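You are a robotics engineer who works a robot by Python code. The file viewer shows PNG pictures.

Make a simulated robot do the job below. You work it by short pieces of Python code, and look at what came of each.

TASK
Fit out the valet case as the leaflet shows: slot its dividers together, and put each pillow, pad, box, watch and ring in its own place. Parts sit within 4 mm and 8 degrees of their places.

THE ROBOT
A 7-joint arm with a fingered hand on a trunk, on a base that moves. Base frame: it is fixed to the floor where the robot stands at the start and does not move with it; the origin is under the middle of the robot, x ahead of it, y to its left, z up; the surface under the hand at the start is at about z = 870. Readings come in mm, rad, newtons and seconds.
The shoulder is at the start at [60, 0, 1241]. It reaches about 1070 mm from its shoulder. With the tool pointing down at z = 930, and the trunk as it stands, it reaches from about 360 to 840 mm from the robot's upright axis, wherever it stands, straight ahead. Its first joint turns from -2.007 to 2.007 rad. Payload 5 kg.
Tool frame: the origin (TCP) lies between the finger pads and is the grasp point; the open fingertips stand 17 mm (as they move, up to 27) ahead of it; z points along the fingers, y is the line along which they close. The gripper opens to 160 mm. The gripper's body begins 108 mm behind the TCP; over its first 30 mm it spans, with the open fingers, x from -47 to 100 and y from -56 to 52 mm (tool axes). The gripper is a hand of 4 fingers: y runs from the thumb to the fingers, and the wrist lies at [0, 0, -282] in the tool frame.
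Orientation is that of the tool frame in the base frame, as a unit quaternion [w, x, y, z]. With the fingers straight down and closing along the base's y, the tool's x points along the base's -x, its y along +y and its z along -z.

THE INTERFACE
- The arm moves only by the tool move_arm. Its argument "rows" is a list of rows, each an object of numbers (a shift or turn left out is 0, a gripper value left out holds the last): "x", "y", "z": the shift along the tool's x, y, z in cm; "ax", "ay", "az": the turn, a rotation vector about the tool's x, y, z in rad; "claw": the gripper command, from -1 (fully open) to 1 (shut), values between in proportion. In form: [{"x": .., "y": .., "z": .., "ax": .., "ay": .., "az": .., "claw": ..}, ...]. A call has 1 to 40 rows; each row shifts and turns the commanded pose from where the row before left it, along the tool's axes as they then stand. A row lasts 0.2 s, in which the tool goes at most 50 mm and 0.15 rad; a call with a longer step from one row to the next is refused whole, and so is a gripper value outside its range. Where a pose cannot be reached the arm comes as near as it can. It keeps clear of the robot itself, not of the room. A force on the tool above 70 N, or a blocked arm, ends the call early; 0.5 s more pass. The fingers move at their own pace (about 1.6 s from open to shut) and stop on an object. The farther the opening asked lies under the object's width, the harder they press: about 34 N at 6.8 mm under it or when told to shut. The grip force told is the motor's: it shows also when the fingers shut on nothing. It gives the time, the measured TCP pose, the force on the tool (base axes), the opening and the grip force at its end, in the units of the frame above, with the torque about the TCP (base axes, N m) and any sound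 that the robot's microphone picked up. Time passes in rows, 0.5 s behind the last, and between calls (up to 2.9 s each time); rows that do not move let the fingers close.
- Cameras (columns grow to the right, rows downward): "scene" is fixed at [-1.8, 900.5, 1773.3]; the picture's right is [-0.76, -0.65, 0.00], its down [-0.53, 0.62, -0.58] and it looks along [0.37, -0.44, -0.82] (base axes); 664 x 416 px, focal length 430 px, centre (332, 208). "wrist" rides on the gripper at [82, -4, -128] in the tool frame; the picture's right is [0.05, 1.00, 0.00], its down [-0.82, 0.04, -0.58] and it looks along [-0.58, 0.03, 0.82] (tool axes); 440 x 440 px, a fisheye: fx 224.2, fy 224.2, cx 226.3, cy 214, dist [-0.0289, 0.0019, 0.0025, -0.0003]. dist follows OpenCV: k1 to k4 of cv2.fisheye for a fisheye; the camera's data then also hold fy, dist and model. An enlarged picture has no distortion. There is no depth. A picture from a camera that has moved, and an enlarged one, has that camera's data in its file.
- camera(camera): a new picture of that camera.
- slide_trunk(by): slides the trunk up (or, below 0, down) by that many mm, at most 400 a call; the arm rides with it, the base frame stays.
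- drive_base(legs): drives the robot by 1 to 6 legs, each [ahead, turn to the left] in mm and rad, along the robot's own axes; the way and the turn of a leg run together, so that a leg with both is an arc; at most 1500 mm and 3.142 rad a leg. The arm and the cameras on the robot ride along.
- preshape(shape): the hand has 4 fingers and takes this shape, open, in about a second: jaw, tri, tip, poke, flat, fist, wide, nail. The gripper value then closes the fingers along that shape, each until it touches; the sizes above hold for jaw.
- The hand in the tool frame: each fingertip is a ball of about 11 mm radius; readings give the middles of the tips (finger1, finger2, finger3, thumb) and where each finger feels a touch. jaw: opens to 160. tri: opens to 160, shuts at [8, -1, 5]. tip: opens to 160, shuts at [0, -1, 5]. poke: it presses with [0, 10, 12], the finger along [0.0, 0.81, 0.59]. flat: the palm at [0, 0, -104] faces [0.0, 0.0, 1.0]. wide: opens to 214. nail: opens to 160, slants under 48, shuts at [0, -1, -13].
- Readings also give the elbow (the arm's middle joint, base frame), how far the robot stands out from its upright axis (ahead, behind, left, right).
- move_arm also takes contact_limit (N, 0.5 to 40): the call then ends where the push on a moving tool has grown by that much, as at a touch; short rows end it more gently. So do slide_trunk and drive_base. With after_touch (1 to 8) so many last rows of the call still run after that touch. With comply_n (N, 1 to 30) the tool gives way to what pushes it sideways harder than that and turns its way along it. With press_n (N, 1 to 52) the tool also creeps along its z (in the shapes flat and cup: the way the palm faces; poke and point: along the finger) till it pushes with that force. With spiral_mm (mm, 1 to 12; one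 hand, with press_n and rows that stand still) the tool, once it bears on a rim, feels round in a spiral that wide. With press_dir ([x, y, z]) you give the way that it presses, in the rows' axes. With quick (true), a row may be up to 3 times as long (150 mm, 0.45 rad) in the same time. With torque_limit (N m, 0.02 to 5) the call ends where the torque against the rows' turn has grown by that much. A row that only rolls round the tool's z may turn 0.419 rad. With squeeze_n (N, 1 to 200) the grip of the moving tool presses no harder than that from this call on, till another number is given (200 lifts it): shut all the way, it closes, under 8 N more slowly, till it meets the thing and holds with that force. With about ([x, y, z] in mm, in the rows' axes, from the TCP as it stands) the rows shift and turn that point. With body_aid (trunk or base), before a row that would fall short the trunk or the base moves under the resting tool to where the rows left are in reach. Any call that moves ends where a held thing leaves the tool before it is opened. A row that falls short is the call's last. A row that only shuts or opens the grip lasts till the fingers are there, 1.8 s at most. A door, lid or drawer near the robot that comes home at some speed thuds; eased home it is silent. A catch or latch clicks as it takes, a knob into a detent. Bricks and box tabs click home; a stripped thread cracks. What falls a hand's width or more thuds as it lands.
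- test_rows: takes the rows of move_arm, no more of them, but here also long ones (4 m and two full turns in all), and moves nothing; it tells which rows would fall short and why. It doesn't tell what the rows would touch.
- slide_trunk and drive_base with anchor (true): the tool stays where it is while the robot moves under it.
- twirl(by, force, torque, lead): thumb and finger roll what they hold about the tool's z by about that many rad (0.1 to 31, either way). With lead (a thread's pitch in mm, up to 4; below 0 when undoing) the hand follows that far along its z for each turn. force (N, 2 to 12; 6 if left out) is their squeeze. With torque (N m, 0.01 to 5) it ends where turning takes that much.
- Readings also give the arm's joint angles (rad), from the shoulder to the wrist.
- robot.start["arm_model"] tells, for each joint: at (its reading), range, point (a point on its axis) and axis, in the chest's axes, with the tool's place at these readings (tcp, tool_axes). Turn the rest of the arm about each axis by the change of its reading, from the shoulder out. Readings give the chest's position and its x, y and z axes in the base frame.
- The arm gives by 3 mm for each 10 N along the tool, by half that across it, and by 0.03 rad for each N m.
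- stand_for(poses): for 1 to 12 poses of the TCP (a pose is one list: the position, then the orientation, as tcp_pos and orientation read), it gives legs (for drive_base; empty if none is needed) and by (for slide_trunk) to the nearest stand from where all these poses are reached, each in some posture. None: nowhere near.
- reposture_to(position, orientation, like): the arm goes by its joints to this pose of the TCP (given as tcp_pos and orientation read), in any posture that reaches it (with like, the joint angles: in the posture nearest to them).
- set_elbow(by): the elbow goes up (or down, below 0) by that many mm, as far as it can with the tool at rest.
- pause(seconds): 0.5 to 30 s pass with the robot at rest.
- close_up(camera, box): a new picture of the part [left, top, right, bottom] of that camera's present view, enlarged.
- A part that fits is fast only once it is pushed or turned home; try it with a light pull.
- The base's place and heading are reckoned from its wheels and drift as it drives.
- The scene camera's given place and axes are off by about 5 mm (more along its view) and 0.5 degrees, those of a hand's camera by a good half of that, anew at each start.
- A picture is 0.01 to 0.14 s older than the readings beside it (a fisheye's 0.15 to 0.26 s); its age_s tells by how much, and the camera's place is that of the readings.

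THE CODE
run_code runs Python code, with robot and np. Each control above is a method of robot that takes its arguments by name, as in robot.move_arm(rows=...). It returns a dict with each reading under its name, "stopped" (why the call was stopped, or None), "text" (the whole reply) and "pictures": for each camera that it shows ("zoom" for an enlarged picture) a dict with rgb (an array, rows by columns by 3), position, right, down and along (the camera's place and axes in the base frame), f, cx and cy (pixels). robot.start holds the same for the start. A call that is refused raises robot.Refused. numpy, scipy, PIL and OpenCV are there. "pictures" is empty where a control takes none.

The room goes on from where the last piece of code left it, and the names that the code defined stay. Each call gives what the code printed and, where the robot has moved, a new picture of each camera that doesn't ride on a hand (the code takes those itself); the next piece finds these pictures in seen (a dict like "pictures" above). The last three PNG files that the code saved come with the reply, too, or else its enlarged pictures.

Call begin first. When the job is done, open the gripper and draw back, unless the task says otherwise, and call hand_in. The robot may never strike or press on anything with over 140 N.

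Request:
begin()

```text
The code runs in /workdir/runs/start0.
clock: 0.0
tcp_pos: [565.3, 176.1, 1130.1]
orientation: [0.0, 0.0, 1.0, 0.0]
wrist_force: [0.3, 0.1, 0.4]
moment: [0.01, 0.03, 0.04]
width: 160.3
grasp_force: 0.0
shape: jaw
fingertips: [[29.6, 89.8, 6.7], [-0.3, 89.5, 7.0], [-30.4, 90.1, 7.2], [0.8, -91.9, 3.8]]
joint angles: [-0.15, 0.389, 0.23, 1.745, -0.429, 1.196, -1.484]
elbow: [239.4, 37.6, 1584.8]
trunk travel left (down, up): [-850.0, 140.0]
robot x, y, heading: [0.5, 1.7, 0.003]
stands out: [623.0, 302.0, 345.0, 345.0]
chest position: [0.2, 1.1, 1240.8]
chest axes: [[1.0, 0.0, 0.0], [0.0, 1.0, -0.0001], [0.0, 0.0001, 1.0]]
at 0 s; pictures: scene
```

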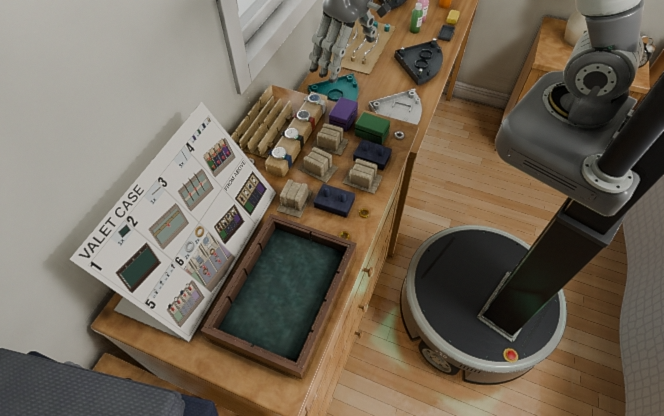

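```python
import json
print({k:(v if k not in('pictures',) else None) for k,v in robot.start.items()})
from PIL import Image
def save(p,name):
    Image.fromarray(np.asarray(p['rgb']).astype(np.uint8)).save(name)
r=robot.close_up(camera='scene',box=[60,95,290,345]); save(r['pictures']['zoom'],'a.png'); print(r['pictures']['zoom']['rgb'].shape)
r=robot.close_up(camera='scene',box=[220,70,420,250]); save(r['pictures']['zoom'],'b.png')
r=robot.camera(camera='wrist'); save(r['pictures']['wrist'],'c.png')
print({k:v for k,v in r['pictures']['wrist'].items() if k!='rgb'})
```

```text
{'stopped': None, 'text': 'clock: 0.0\ntcp_pos: [565.3, 176.1, 1130.1]\norientation: [0.0, 0.0, 1.0, 0.0]\nwrist_force: [0.3, 0.1, 0.4]\nmoment: [0.01, 0.03, 0.04]\nwidth: 160.3\ngrasp_force: 0.0\nshape: jaw\nfingertips: [[29.6, 89.8, 6.7], [-0.3, 89.5, 7.0], [-30.4, 90.1, 7.2], [0.8, -91.9, 3.8]]\njoint angles: [-0.15, 0.389, 0.23, 1.745, -0.429, 1.196, -1.484]\nelbow: [239.4, 37.6, 1584.8]\ntrunk travel left (down, up): [-850.0, 140.0]\nrobot x, y, heading: [0.5, 1.7, 0.003]\nstands out: [623.0, 302.0, 345.0, 345.0]\nchest position: [0.2, 1.1, 1240.8]\nchest axes: [[1.0, 0.0, 0.0], [0.0, 1.0, -0.0001], [0.0, 0.0001, 1.0]]', 'clock': 0.0, 'tcp_pos': [565.3, 176.1, 1130.1], 'orientation': [0.0, 0.0, 1.0, 0.0], 'wrist_force': [0.3, 0.1, 0.4], 'moment': [0.01, 0.03, 0.04], 'width': 160.3, 'grasp_force': 0.0, 'shape': 'jaw', 'fingertips': [[29.6, 89.8, 6.7], [-0.3, 89.5, 7.0], [-30.4, 90.1, 7.2], [0.8, -91.9, 3.8]], 'joint angles': [-0.15, 0.389, 0.23, 1.745, -0.429, 1.196, -1.484], 'elbow': [239.4, 37.6, 1584.8], 'trunk travel left (down, up)': [-850.0, 140.0], 'robot x, y, heading': [0.5, 1.7, 0.003], 'stands out': [623.0, 302.0, 345.0, 345.0], 'chest position': [0.2, 1.1, 1240.8], 'chest axes': [[1.0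, 0.0, 0.0], [0.0, 1.0, -0.0001], [0.0, 0.0001, 1.0]], 'pictures': None, 'arm_model': {'at': [-0.1501, 0.38903, 0.22951, 1.74568, -0.42953, 1.19555, -1.48266], 'range': [[-1.95477, 1.95477], [-0.31416, 2.70526], [-2.56563, 2.56563], [0.03491, 2.56563], [-2.86234, 2.86234], [-2.86234, 2.86234], [-3.00197, 3.00197]], 'point': [[59.9, -0.1, -99.9], [59.9, -0.1, 0.1], [103.5, 6.4, 107.5], [238.9, 36.0, 343.5], [357.3, 84.0, 310.9], [565.5, 176.0, 170.7], [565.5, 176.0, 100.7]], 'axis': [[0.0, 0.0001, -1.0], [-0.1495, 0.9888, 0.0001], [0.375, 0.0566, 0.9253], [-0.3537, 0.9314, 0.0864], [0.7786, 0.3444, -0.5246], [-0.076, 0.8628, -0.4998], [0.0003, 0.0005, -1.0]], 'slides': [False, False, False, False, False, False, False], 'tcp': [565.5, 176.1, -111.0], 'tool_axes': [[-1.0, 0.0, -0.0003], [0.0, 1.0, 0.0005], [0.0003, 0.0005, -1.0]]}}
(416, 664, 3)
{'position': array([ 483.5,  173. , 1258.5]), 'right': array([-5.160e-02,  9.987e-01, -4.000e-04]), 'down': array([0.8149, 0.0424, 0.578 ]), 'along': array([ 0.5773,  0.0296, -0.816 ]), 'f': 224.2, 'cx': 226.3, 'cy': 214.0, 'fy': 224.2, 'dist': array([-0.0289,  0.0019,  0.0025, -0.0003]), 'model': 'fisheye', 'age_s': 0.211}
at 0 s; pictures: a.png, b.png, c.png
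```

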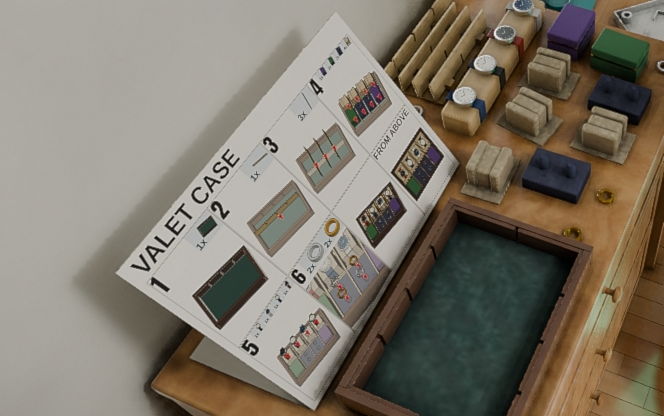

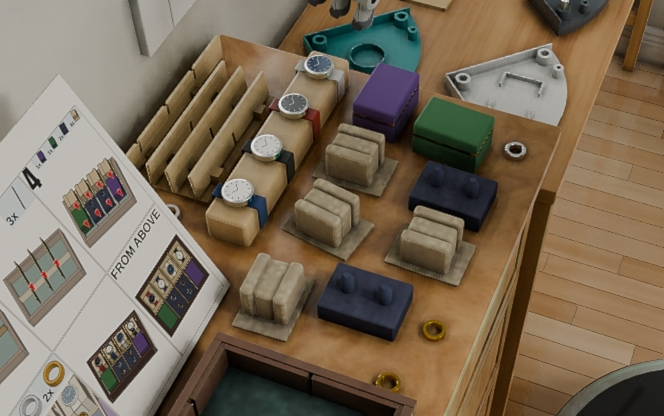

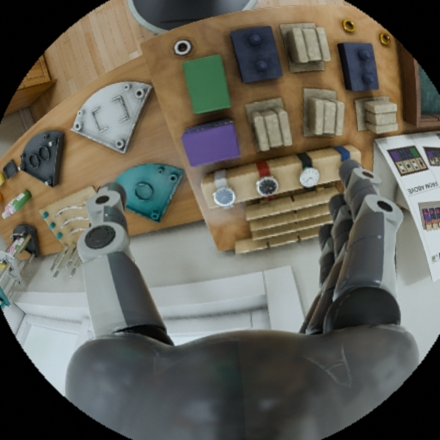

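```python
import cv2
from scipy.spatial.transform import Rotation as Rot
np.set_printoptions(precision=1,suppress=True)
def ray(p,u,v):
    if p.get('model')=='fisheye':
        K=np.array([[p['f'],0,p['cx']],[0,p['fy'],p['cy']],[0,0,1.]])
        xy=cv2.fisheye.undistortPoints(np.array([[[u,v]]],float),K,np.array(p['dist'],float))[0,0]
    else:
        xy=[(u-p['cx'])/p['f'],(v-p['cy'])/p['f']]
    d=xy[0]*np.array(p['right'])+xy[1]*np.array(p['down'])+np.array(p['along'])
    return d/np.linalg.norm(d)
def hit(p,u,v,z):
    d=ray(p,u,v);o=np.array(p['position'],float)
    return o+d*(z-o[2])/d[2]
def proj(p,X):
    X=np.atleast_2d(np.array(X,float))-np.array(p['position'])
    M=np.array([p['right'],p['down'],p['along']],float)
    c=X@np.linalg.inv(M)
    if p.get('model')=='fisheye':
        r=np.hypot(c[:,0],c[:,1]);th=np.arctan2(r,c[:,2]);k=p['dist']
        td=th*(1+k[0]*th**2+k[1]*th**4+k[2]*th**6+k[3]*th**8)
        s=td/np.maximum(r,1e-9)
        return np.c_[p['cx']+p['f']*c[:,0]*s,p['cy']+p['fy']*c[:,1]*s]
    return np.c_[p['cx']+p['f']*c[:,0]/c[:,2],p['cy']+p['f']*c[:,1]/c[:,2]]
s=robot.start['pictures']['scene']
print({k:v for k,v in s.items() if k!='rgb'})
for n,(u,v,z) in dict(caseA=(272,217,920),caseB=(356,245,920),caseC=(303,372,920),caseD=(202,330,920),leafB1=(190,341,870),leafB2=(275,194,870),ring=(364,213,875),ring2=(399,135,875),corner=(414,124,870),corner2=(90,328,870)).items():
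    print(n,hit(s,u,v,z))
r=robot.close_up(camera='scene',box=[170,100,280,200]); save(r['pictures']['zoom'],'a.png')
r=robot.close_up(camera='scene',box=[170,160,280,260]); save(r['pictures']['zoom'],'b.png')
r=robot.close_up(camera='scene',box=[120,210,250,330]); save(r['pictures']['zoom'],'c.png')
print({k:v for k,v in r['pictures']['zoom'].items() if k!='rgb'})
```

```text
{'position': array([  -1.8,  900.5, 1773.3]), 'right': array([-0.8, -0.6,  0. ]), 'down': array([-0.5,  0.6, -0.6]), 'along': array([ 0.4, -0.4, -0.8]), 'f': 429.8, 'cx': 332.0, 'cy': 208.0, 'age_s': 0.085}
caseA [480.8 556.1 920. ]
caseB [279.6 486.  920. ]
caseC [181.6 771.  920. ]
caseD [392.8 843.4 920. ]
leafB1 [416.7 871.8 870. ]
leafB2 [555. 479. 870.]
ring [337.4 377.8 875. ]
ring2 [429.6  94.9 875. ]
corner [424.4  24.  870. ]
corner2 [602.4 993.4 870. ]
{'position': array([  -1.8,  900.5, 1773.3]), 'right': array([-0.8, -0.6,  0. ]), 'down': array([-0.5,  0.6, -0.6]), 'along': array([ 0.4, -0.4, -0.8]), 'f': 1490.1, 'cx': 841.6, 'cy': -6.9, 'age_s': 0.085}
at 0 s; pictures: a.png, b.png, c.png
```

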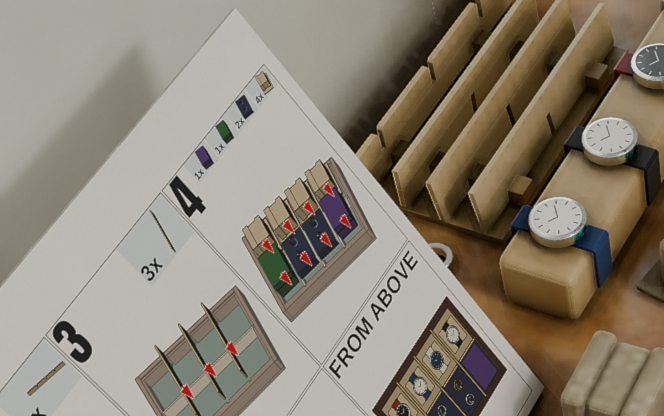

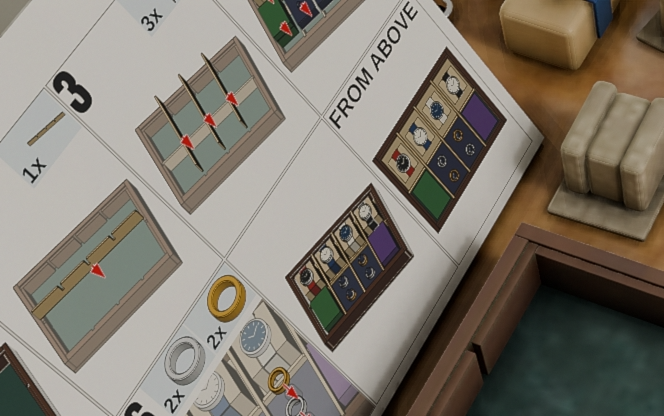

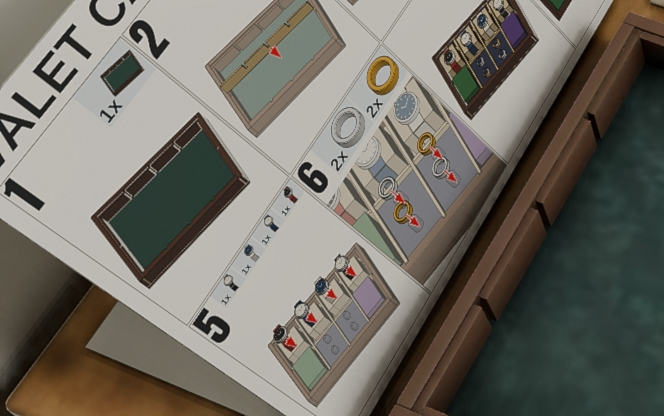

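```python
np.set_printoptions(precision=3,suppress=True)
for n,(u,v,z) in dict(bed1=(620,330,100),bed2=(622,250,100),bed3=(645,415,100),baseL=(405,290,250),baseR=(565,310,250),dfront1=(305,415,870),dfront2=(412,150,870),night=(500,125,0),chair=(185,395,900)).items():
    print(n,hit(s,u,v,z))
r=robot.close_up(camera='wrist',box=[190,130,370,270]); save(r['pictures']['zoom'],'a.png')
print({k:v for k,v in r['pictures']['zoom'].items() if k!='rgb'},r['pictures']['zoom']['rgb'].shape)
r=robot.close_up(camera='wrist',box=[165,10,305,170]); save(r['pictures']['zoom'],'b.png')
r=robot.close_up(camera='wrist',box=[270,10,410,150]); save(r['pictures']['zoom'],'c.png')
```

```text
bed1 [-490.29  -288.195  100.   ]
bed2 [-367.956 -661.58   100.   ]
bed3 [-667.387  -34.238  100.   ]
baseL [234.088 194.06  250.   ]
baseR [-264.149 -125.642  250.   ]
dfront1 [135.439 819.475 870.   ]
dfront2 [369.479 114.989 870.   ]
night [  447.914 -1139.37      0.   ]
chair [328.078 944.706 900.   ]
{'position': array([ 483.5,  173. , 1258.5]), 'right': array([-0.052,  0.999, -0.   ]), 'down': array([0.815, 0.042, 0.578]), 'along': array([ 0.577,  0.03 , -0.816]), 'f': 447.4, 'cx': 77.1, 'cy': 257.8, 'age_s': 0.211} (440, 440, 3)
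at 0 s; pictures: a.png, b.png, c.png
```

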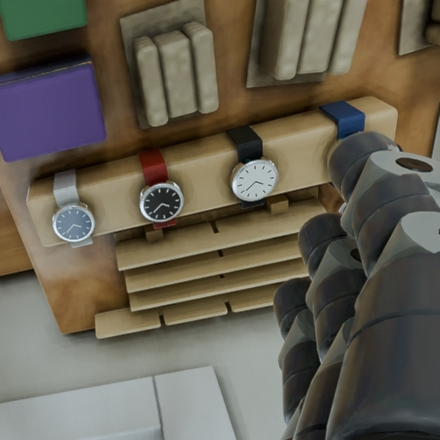

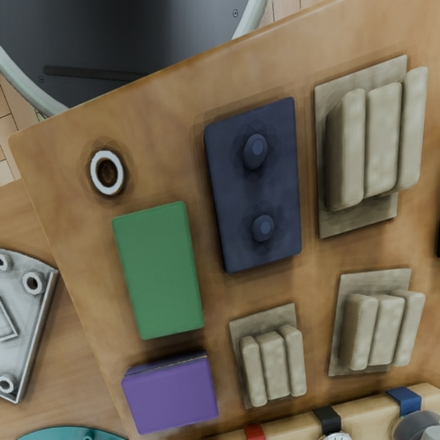

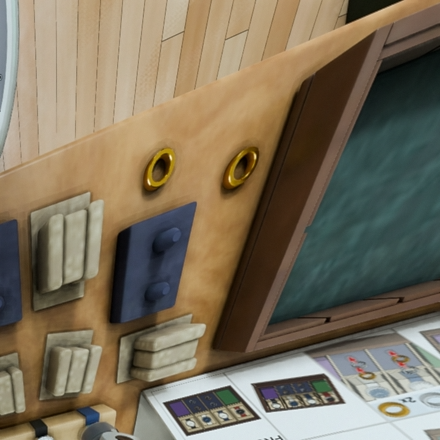

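```python
zb=robot.close_up(camera='wrist',box=[165,10,305,170])['pictures']['zoom']
zc=robot.close_up(camera='wrist',box=[270,10,410,150])['pictures']['zoom']
P=[hit(zb,10,132,870),hit(zb,340,2,870),hit(zc,0,172,870),hit(zc,410,3,870)]
for p in P: print(p)
d=P[3]-P[0]; print(np.degrees(np.arctan2(d[1],d[0])))
def Rq(q): return Rot.from_quat([q[1],q[2],q[3],q[0]]).as_matrix()
def qR(R):
    q=Rot.from_matrix(R).as_quat(); return [float(q[3]),float(q[0]),float(q[1]),float(q[2])]
ST={}
def upd(r):
    if 'tcp_pos' in r:
        ST['p']=np.array(r['tcp_pos'],float); ST['R']=Rq(r['orientation']); ST['r']=r
    return r
upd(robot.start)
r=robot.move_arm(rows=[{}]); print(r['text']); print(r['pictures'].keys())
```

```text
[409.809  25.805 870.   ]
[336.96  262.126 870.   ]
[348.453 215.122 870.   ]
[243.985 542.837 870.   ]
107.78221156249346
clock: 0.3
tcp_pos: [565.4, 176.0, 1130.1]
orientation: [0.0, 0.0, 1.0, 0.0]
wrist_force: [-0.2, 0.2, 0.5]
mean force: [0.57, -0.04, 0.12]
moment: [-0.03, 0.0, -0.04]
width: 160.3
grasp_force: 0.1
shape: jaw
fingertips: [[29.6, 89.8, 6.7], [-0.3, 89.5, 7.0], [-30.4, 90.1, 7.2], [0.8, -91.9, 3.8]]
joint angles: [-0.15, 0.389, 0.229, 1.745, -0.429, 1.196, -1.484]
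elbow: [239.4, 37.6, 1584.8]
joints allow a turn about the tool's z of: [6.283, -1.745]
trunk travel left (down, up): [-850.0, 140.0]
robot x, y, heading: [0.5, 1.7, 0.003]
stands out: [623.0, 302.0, 345.0, 345.0]
chest position: [0.2, 1.1, 1240.8]
chest axes: [[1.0, 0.0, -0.0001], [0.0, 1.0, -0.0001], [0.0001, 0.0001, 1.0]]
dict_keys([])
at 0 s; pictures: scene, 011_zoom.png, 012_zoom.png
```

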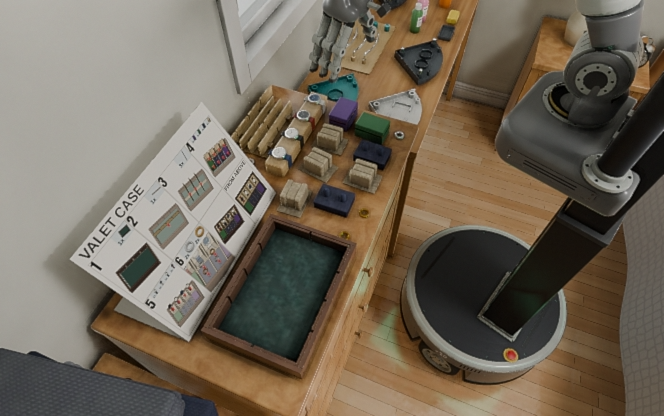

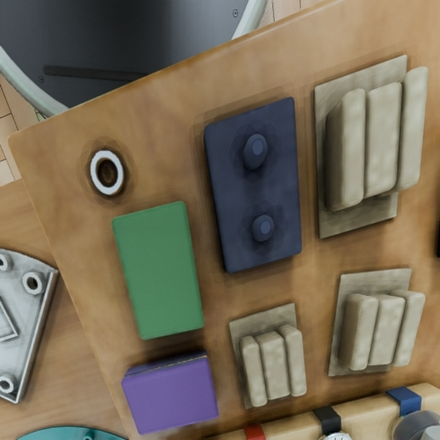

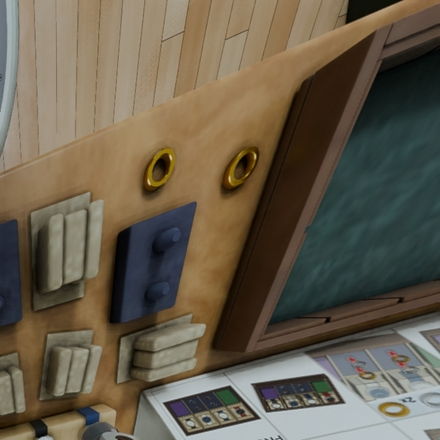

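```python
TH=np.radians(17.8)
def Rz(t): return np.array([[np.cos(t),-np.sin(t),0],[np.sin(t),np.cos(t),0],[0,0,1.]])
def Rx(t): return Rot.from_rotvec([t,0,0]).as_matrix()
def Ry(t): return Rot.from_rotvec([0,t,0]).as_matrix()
BD=Rz(TH)   # dresser frame -> base
R0=np.diag([-1.,1,-1])
def toD(p): return np.asarray(p,float)@BD
def toB(p): return np.asarray(p,float)@BD.T
def RD(yaw=0,pitch=0,roll=0):
    # tool orientation in dresser frame; yaw about z, pitch about the tool's y, roll about the tool's x (deg)
    return Rz(np.radians(yaw))@R0@Ry(np.radians(pitch))@Rx(np.radians(roll))
def upd(r):
    if 'tcp_pos' in r:
        ST['p']=toD(r['tcp_pos']); ST['R']=BD.T@Rq(r['orientation']); ST['r']=r
    return r
def mkrows(p0,Ra,p1,Rb,step=40,astep=0.13):
    rv=Rot.from_matrix(Ra.T@Rb).as_rotvec()
    n=int(max(1,np.ceil(np.linalg.norm(p1-p0)/step),np.ceil(np.linalg.norm(rv)/astep)))
    rows=[];Rc=Ra.copy();dR=Rot.from_rotvec(rv/n).as_matrix()
    for i in range(n):
        d=Rc.T@((p1-p0)/n)/10
        rows.append(dict(x=float(d[0]),y=float(d[1]),z=float(d[2]),ax=float(rv[0]/n),ay=float(rv[1]/n),az=float(rv[2]/n)))
        Rc=Rc@dR
    return rows
def yawof(R): return np.degrees(np.arctan2(-R[1,0],-R[0,0]))
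def st(tag=''):
    r=ST['r'];R=ST['R']
    print(tag,'p',np.round(ST['p'],1),'yaw %.1f'%yawof(R),'z',np.round(R[:,2],3),'F',np.round(toD(r.get('mean force',r['wrist_force'])),1),'w',r['width'],'g',r['grasp_force'],'stop',r['stopped'])
def go(p,R=None,step=40,astep=0.13,claw=None,tail=0,quiet=False,**kw):
    p=np.array(p,float); R=ST['R'] if R is None else R
    rows=mkrows(ST['p'],ST['R'],p,R,step,astep)
    if claw is not None: rows[0]['claw']=claw
    rows+= [{} for _ in range(tail)]
    while rows:
        r=upd(robot.move_arm(rows=rows[:40],**kw)); rows=rows[40:]
        if r['stopped']: break
    if not quiet or r['stopped']: st()
    return r
upd(r)
go([470,0,1200],RD(-10))
r=upd(robot.drive_base(legs=[[0,TH+np.pi/2-0.003]])); print(r['text'])
```

```text
p [ 471.1    0.4 1202.9] yaw -10.0 z [ 0.006 -0.001 -1.   ] F [-0.2  0.4  0.5] w 160.3 g 0.1 stop None
clock: 6.4
tcp_pos: [-275.5, 382.0, 1203.0]
orientation: [-0.001, 0.847, -0.532, 0.001]
wrist_force: [0.9, 0.7, 0.1]
moment: [0.03, 0.0, 0.0]
width: 160.3
grasp_force: 0.0
shape: jaw
fingertips: [[30.4, 89.8, 6.6], [0.1, 89.9, 5.6], [-30.2, 89.4, 5.4], [0.8, -91.9, 3.8]]
joint angles: [-0.094, 0.016, 0.265, 2.026, -0.37, 1.295, -1.703]
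elbow: [-43.8, 92.3, 1627.8]
trunk travel left (down, up): [-850.0, 140.0]
robot x, y, heading: [-0.5, 2.5, 1.886]
stands out: [502.0, 302.0, 345.0, 345.0]
chest position: [-0.1, 0.9, 1240.8]
chest axes: [[-0.3085, 0.9512, -0.0001], [-0.9512, -0.3085, -0.0001], [-0.0001, 0.0, 1.0]]
at 6 s; pictures: scene
```

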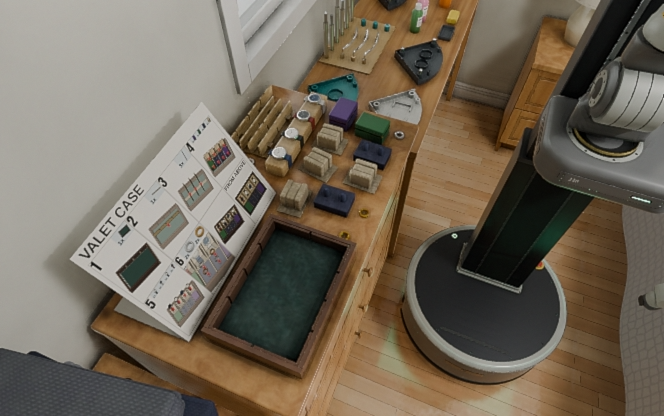

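```python
r=upd(robot.drive_base(legs=[[240,0],[0,-np.pi/2]])); print(r['text']); st()
```

```text
clock: 11.9
tcp_pos: [304.7, 505.0, 1203.8]
orientation: [0.001, -0.23, 0.973, -0.001]
wrist_force: [-0.1, 0.1, 0.6]
moment: [0.01, 0.02, 0.01]
width: 160.3
grasp_force: 0.1
shape: jaw
fingertips: [[30.4, 89.8, 6.6], [0.1, 89.9, 5.6], [-30.2, 89.4, 5.4], [0.8, -91.9, 3.8]]
joint angles: [-0.094, 0.016, 0.265, 2.026, -0.37, 1.297, -1.705]
elbow: [19.4, 265.6, 1624.2]
trunk travel left (down, up): [-850.0, 140.0]
robot x, y, heading: [-72.4, 220.6, 0.326]
stands out: [502.0, 302.0, 345.0, 345.0]
chest position: [-72.0, 220.4, 1241.1]
chest axes: [[0.9462, 0.3236, 0.0], [-0.3236, 0.9462, -0.0002], [-0.0001, 0.0002, 1.0]]
 p [ 444.5  387.7 1203.8] yaw 8.8 z [ 0.002 -0.002 -1.   ] F [-0.1  0.1  0.6] w 160.3 g 0.1 stop None
at 12 s; pictures: scene
```

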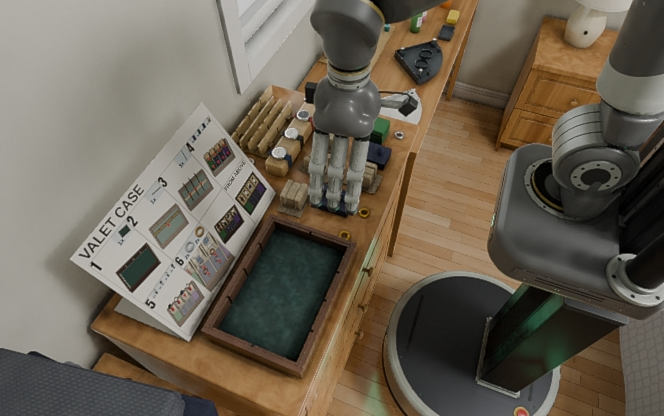

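```python
go([560,500,1130],RD(0,-12))
def cam():
    p=robot.camera(camera='wrist')['pictures']['wrist']; return fixp(p)
def fixp(p):
    q=dict(p); q['position']=toD(p['position'])
    for k in('right','down','along'): q[k]=toD(p[k])
    q['tp']=ST['p'].copy(); q['tR']=ST['R'].copy()
    return q
def zoom(box,c='wrist'):
    return fixp(robot.close_up(camera=c,box=[float(b) for b in box])['pictures']['zoom'])
def savebig(p,name,k=2):
    im=np.asarray(p['rgb'] if isinstance(p,dict) else p).astype(np.uint8)
    Image.fromarray(cv2.resize(im,None,fx=k,fy=k,interpolation=cv2.INTER_CUBIC)).save(name)
w=cam(); savebig(w,'a.png')
```

```text
p [ 556.5  497.7 1130.3] yaw -0.1 z [ 0.208  0.002 -0.978] F [-0.3  0.4 -0.9] w 160.3 g 0.0 stop None
at 14 s; pictures: scene, a.png
```

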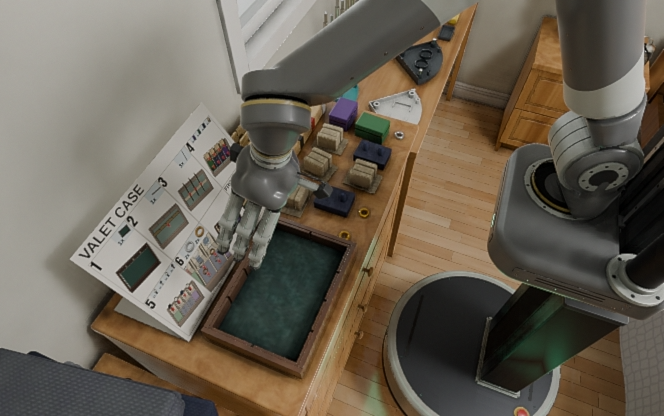

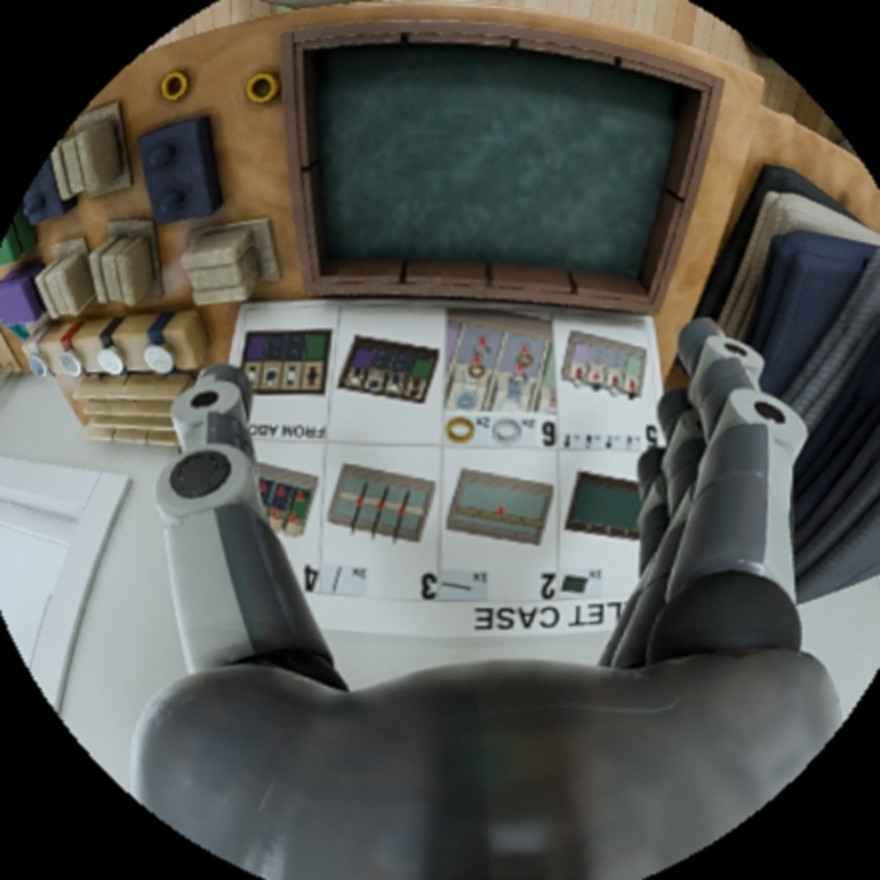

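```python
def tile(ps,name,cols=2,rot=True,k=1.5):
    ims=[np.asarray(p['rgb'] if isinstance(p,dict) else p).astype(np.uint8) for p in ps]
    if rot: ims=[np.rot90(i,2) for i in ims]
    ims=[cv2.resize(np.ascontiguousarray(i),None,fx=k,fy=k,interpolation=cv2.INTER_CUBIC) for i in ims]
    while len(ims)%cols: ims.append(np.zeros_like(ims[0]))
    Image.fromarray(np.vstack([np.hstack(ims[i:i+cols]) for i in range(0,len(ims),cols)])).save(name)
zs=[zoom([cx-32,cy-32,cx+32,cy+32]) for cx,cy in [(304,190),(251,190),(194,185),(143,185)]]
tile(zs,'a.png')
zs=[zoom([cx-38,cy-38,cx+38,cy+38]) for cx,cy in [(304,262),(251,262),(194,262),(143,262)]]
tile(zs,'b.png')
```

```text
at 14 s; pictures: a.png, b.png
```

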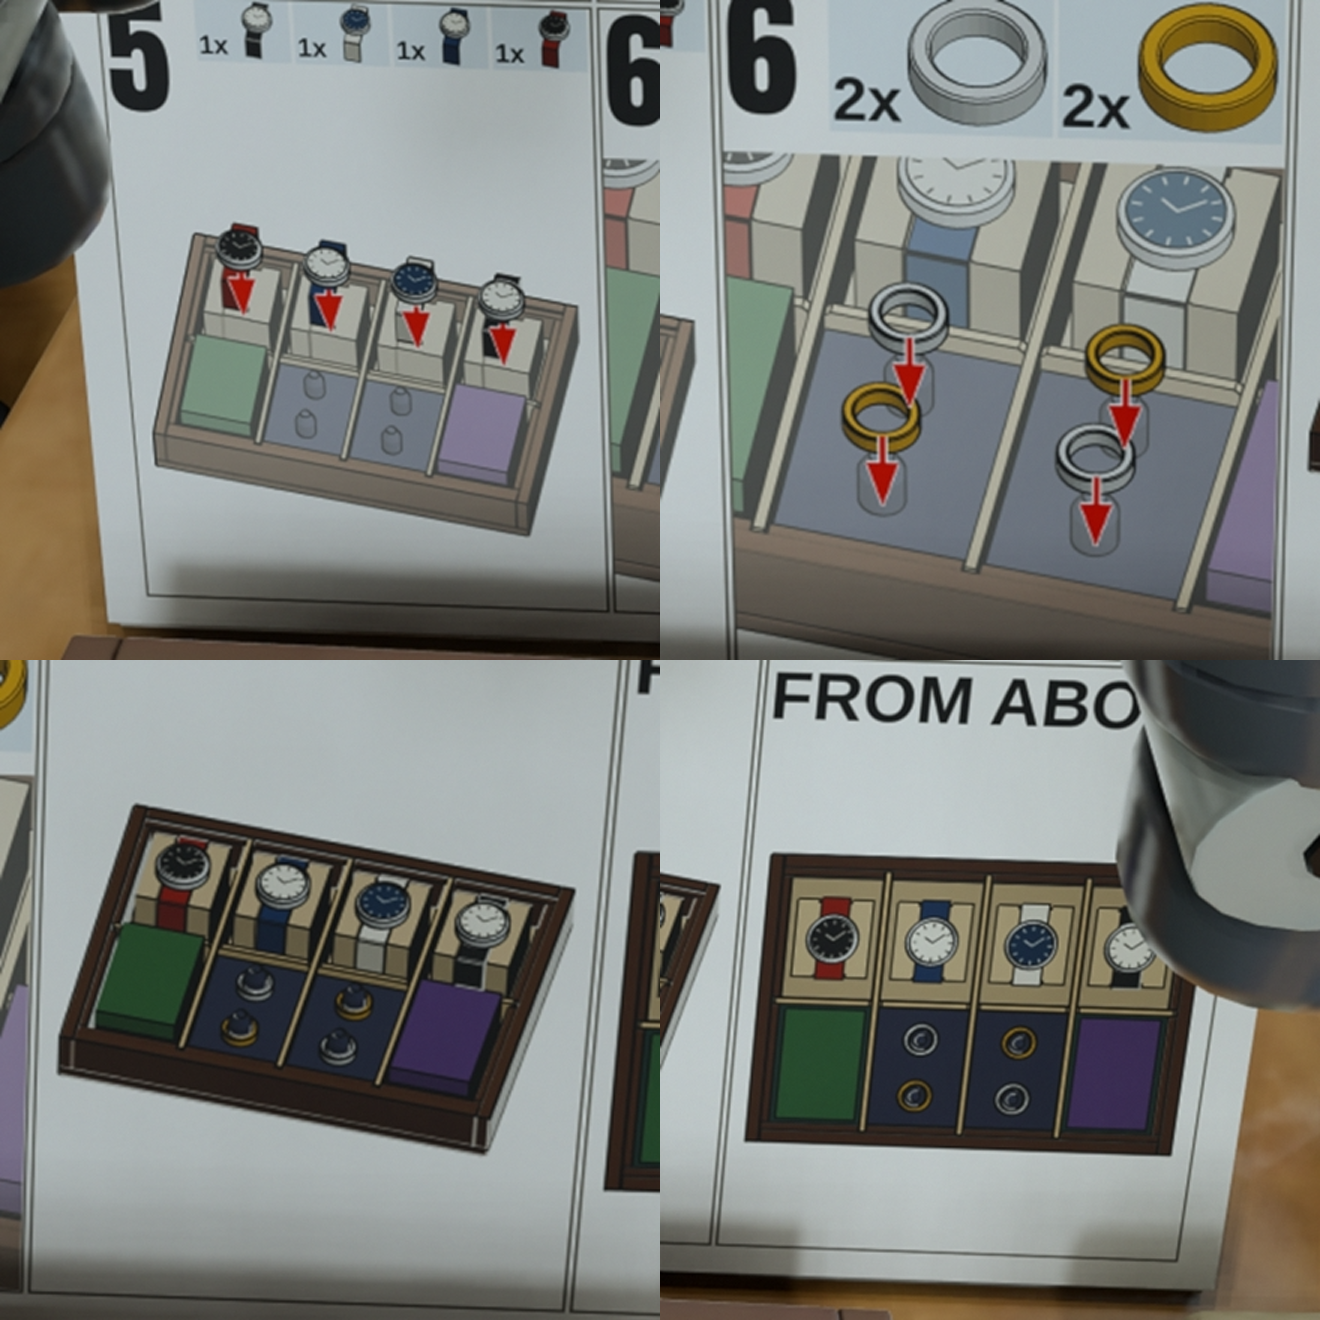

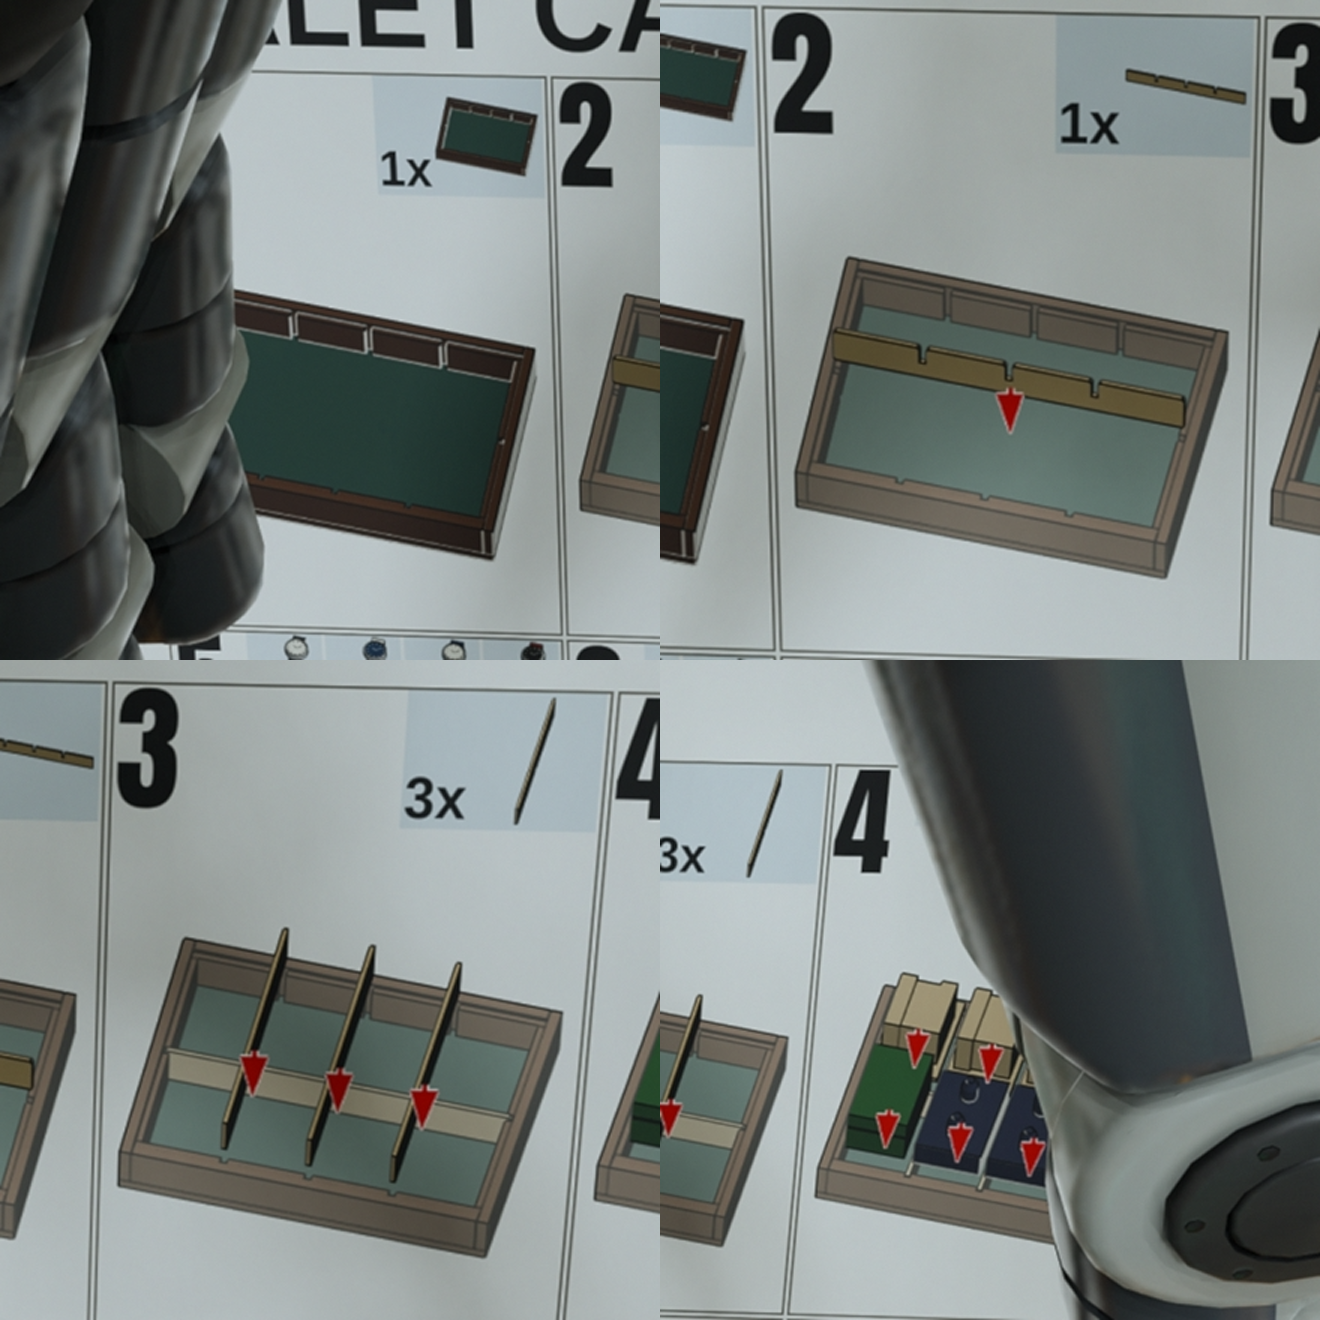

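```python
go([600,385,1090],RD(0,-10))
w=cam(); savebig(w,'c.png')
def zat(X,half,w=None):
    w=w or cam()
    u,v=proj(w,X)[0]
    return zoom([u-half,v-half,u+half,v+half])
```

```text
p [ 605.   383.7 1088.1] yaw 0.1 z [ 0.175 -0.003 -0.985] F [ 0.6 -0.3 -0.2] w 160.3 g 0.0 stop None
at 16 s; pictures: scene, c.png
```

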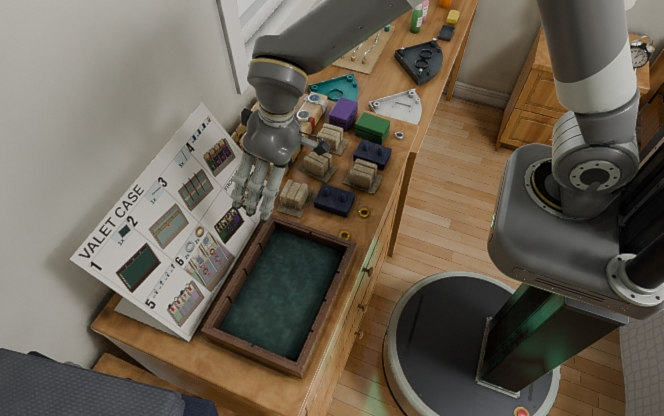

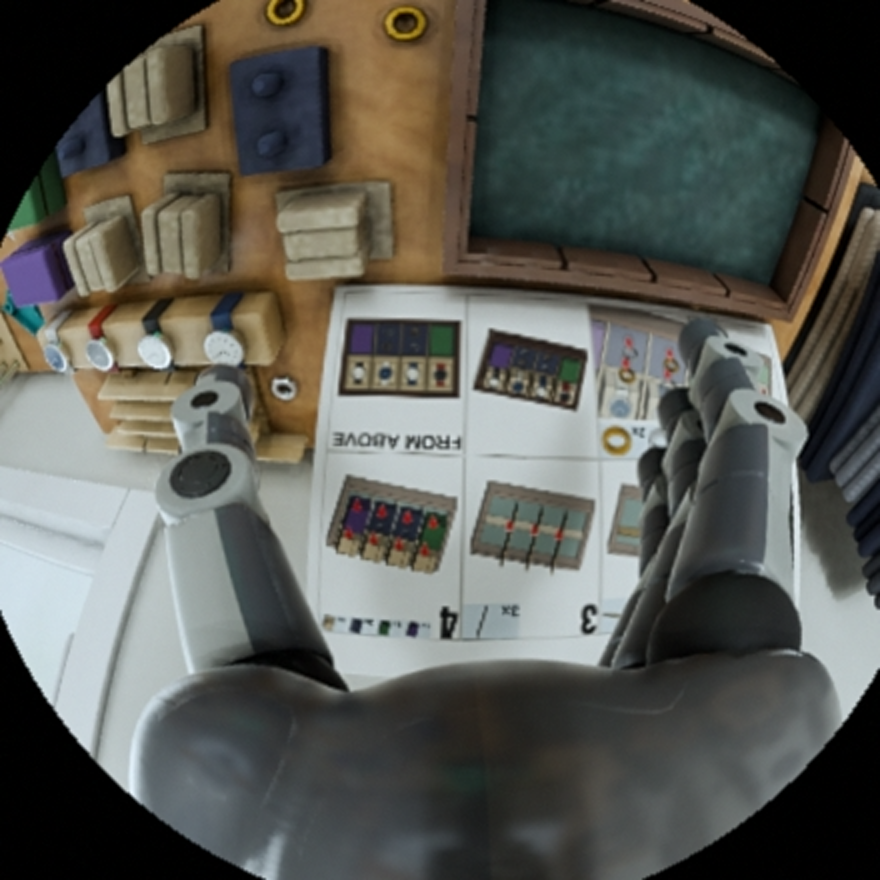

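```python
zs=[zoom([cx-h,cy-h,cx+h,cy+h]) for cx,cy,h in [(200,179,34),(265,184,32),(196,262,36),(192,308,32)]]
tile(zs,'a.png')
tile([zs[0]],'b.png',cols=1,k=2.5)
r=upd(robot.pause(seconds=0.5)); st()
```

```text
p [ 605.   383.7 1088.1] yaw 0.1 z [ 0.177 -0.003 -0.984] F [ 0.2 -0.3 -0.2] w 160.3 g 0.1 stop None
at 17 s; pictures: scene, a.png, b.png
```

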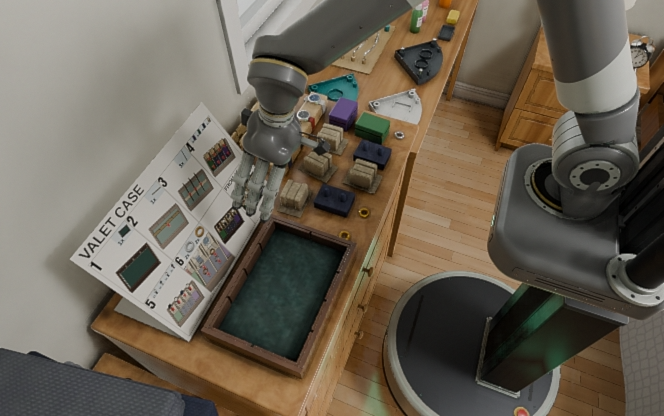

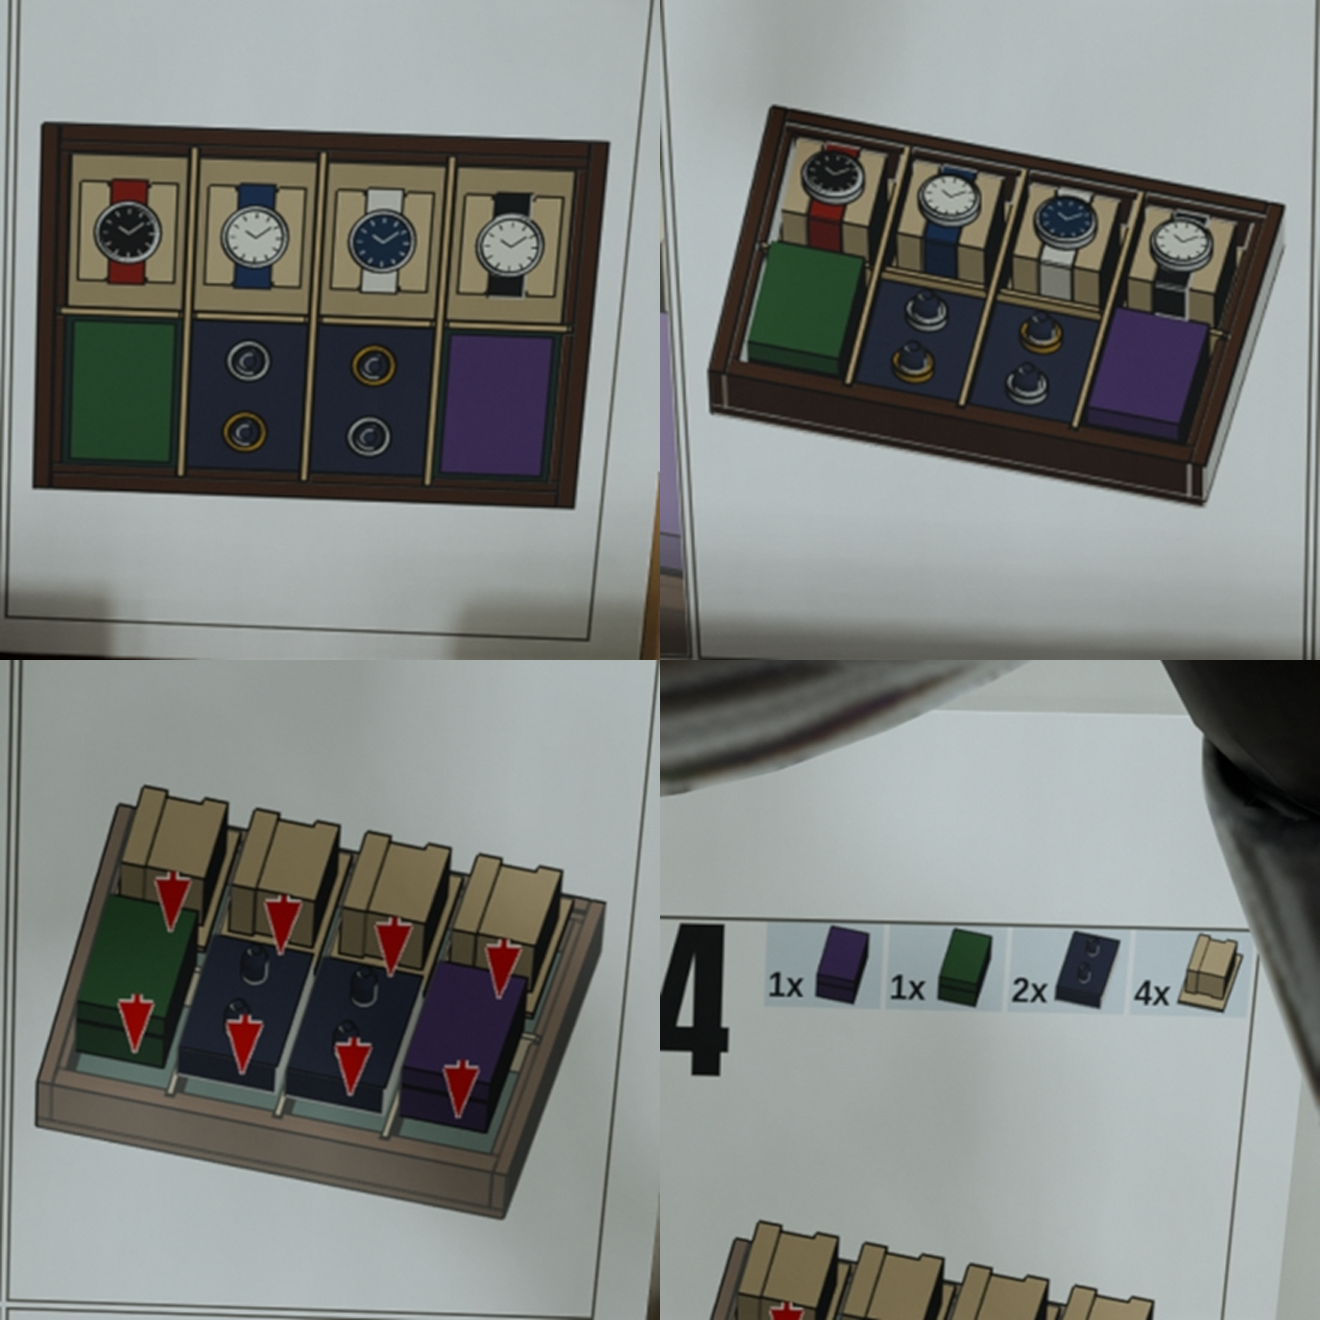

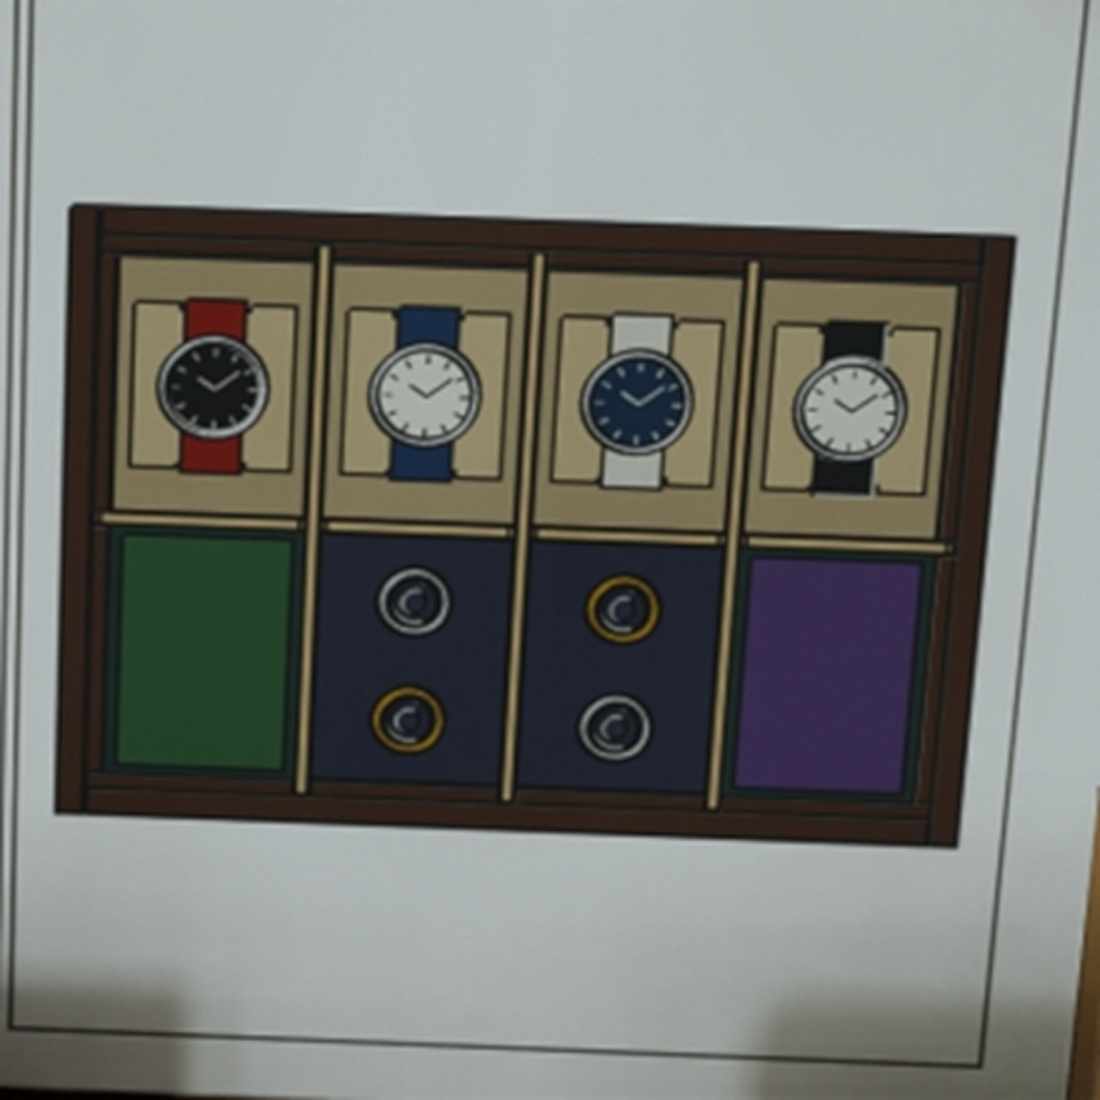

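```python
def go(p,R=None,step=40,astep=0.13,claw=None,tail=2,quiet=False,**kw):
    p=np.array(p,float); R=ST['R'] if R is None else R
    rows=mkrows(ST['p'],ST['R'],p,R,step,astep)
    if claw is not None: rows[0]['claw']=claw
    rows+= [{} for _ in range(tail)]
    while rows:
        r=upd(robot.move_arm(rows=rows[:40],**kw)); rows=rows[40:]
        if r['stopped']: break
    if not quiet or r['stopped']: st()
    return r
import time
VIEWS=[]
def survey(p,R,boxes):
    go(p,R)
    w=cam()
    zs=[zoom(b) for b in boxes]
    VIEWS.append((w,zs))
    return w,zs
BX=[[130,30,230,130],[225,30,325,130],[130,125,230,225],[225,125,325,225]]
t=time.time()
for p,R in [([560,250,1060],RD(0)),([560,120,1060],RD(0)),([500,150,1040],RD(0,-15)),([560,200,1060],RD(45)),([560,150,1060],RD(-45))]:
    survey(p,R,BX); print(time.time()-t)
tile([v[0] for v in VIEWS],'a.png',cols=3,k=1)
tile(VIEWS[1][1][::-1],'b.png',k=1.3)
```

```text
p [ 558.9  249.6 1064.6] yaw -0.1 z [-0.002  0.    -1.   ] F [-0.4 -0.7 -0. ] w 160.3 g 0.1 stop None
9.664010524749756
 p [ 557.3  120.3 1054.5] yaw 0.0 z [-0.003  0.005 -1.   ] F [-0.1 -0.2  0. ] w 160.3 g 0.1 stop None
18.785733938217163
 p [ 501.9  152.3 1040.7] yaw 0.3 z [ 0.264 -0.003 -0.964] F [-0.2  0.4 -0. ] w 160.3 g 0.0 stop None
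27.942654371261597
 p [ 559.9  198.2 1061.3] yaw 44.6 z [-0.006 -0.001 -1.   ] F [ 0.1 -0.3  0.4] w 160.3 g 0.0 stop None
36.121723651885986
 p [ 559.9  151.5 1060.6] yaw -44.9 z [ 0.003  0.005 -1.   ] F [ 0.2 -0.4 -0.3] w 160.3 g 0.1 stop None
46.304458141326904
at 26 s; pictures: scene, a.png, b.png
```

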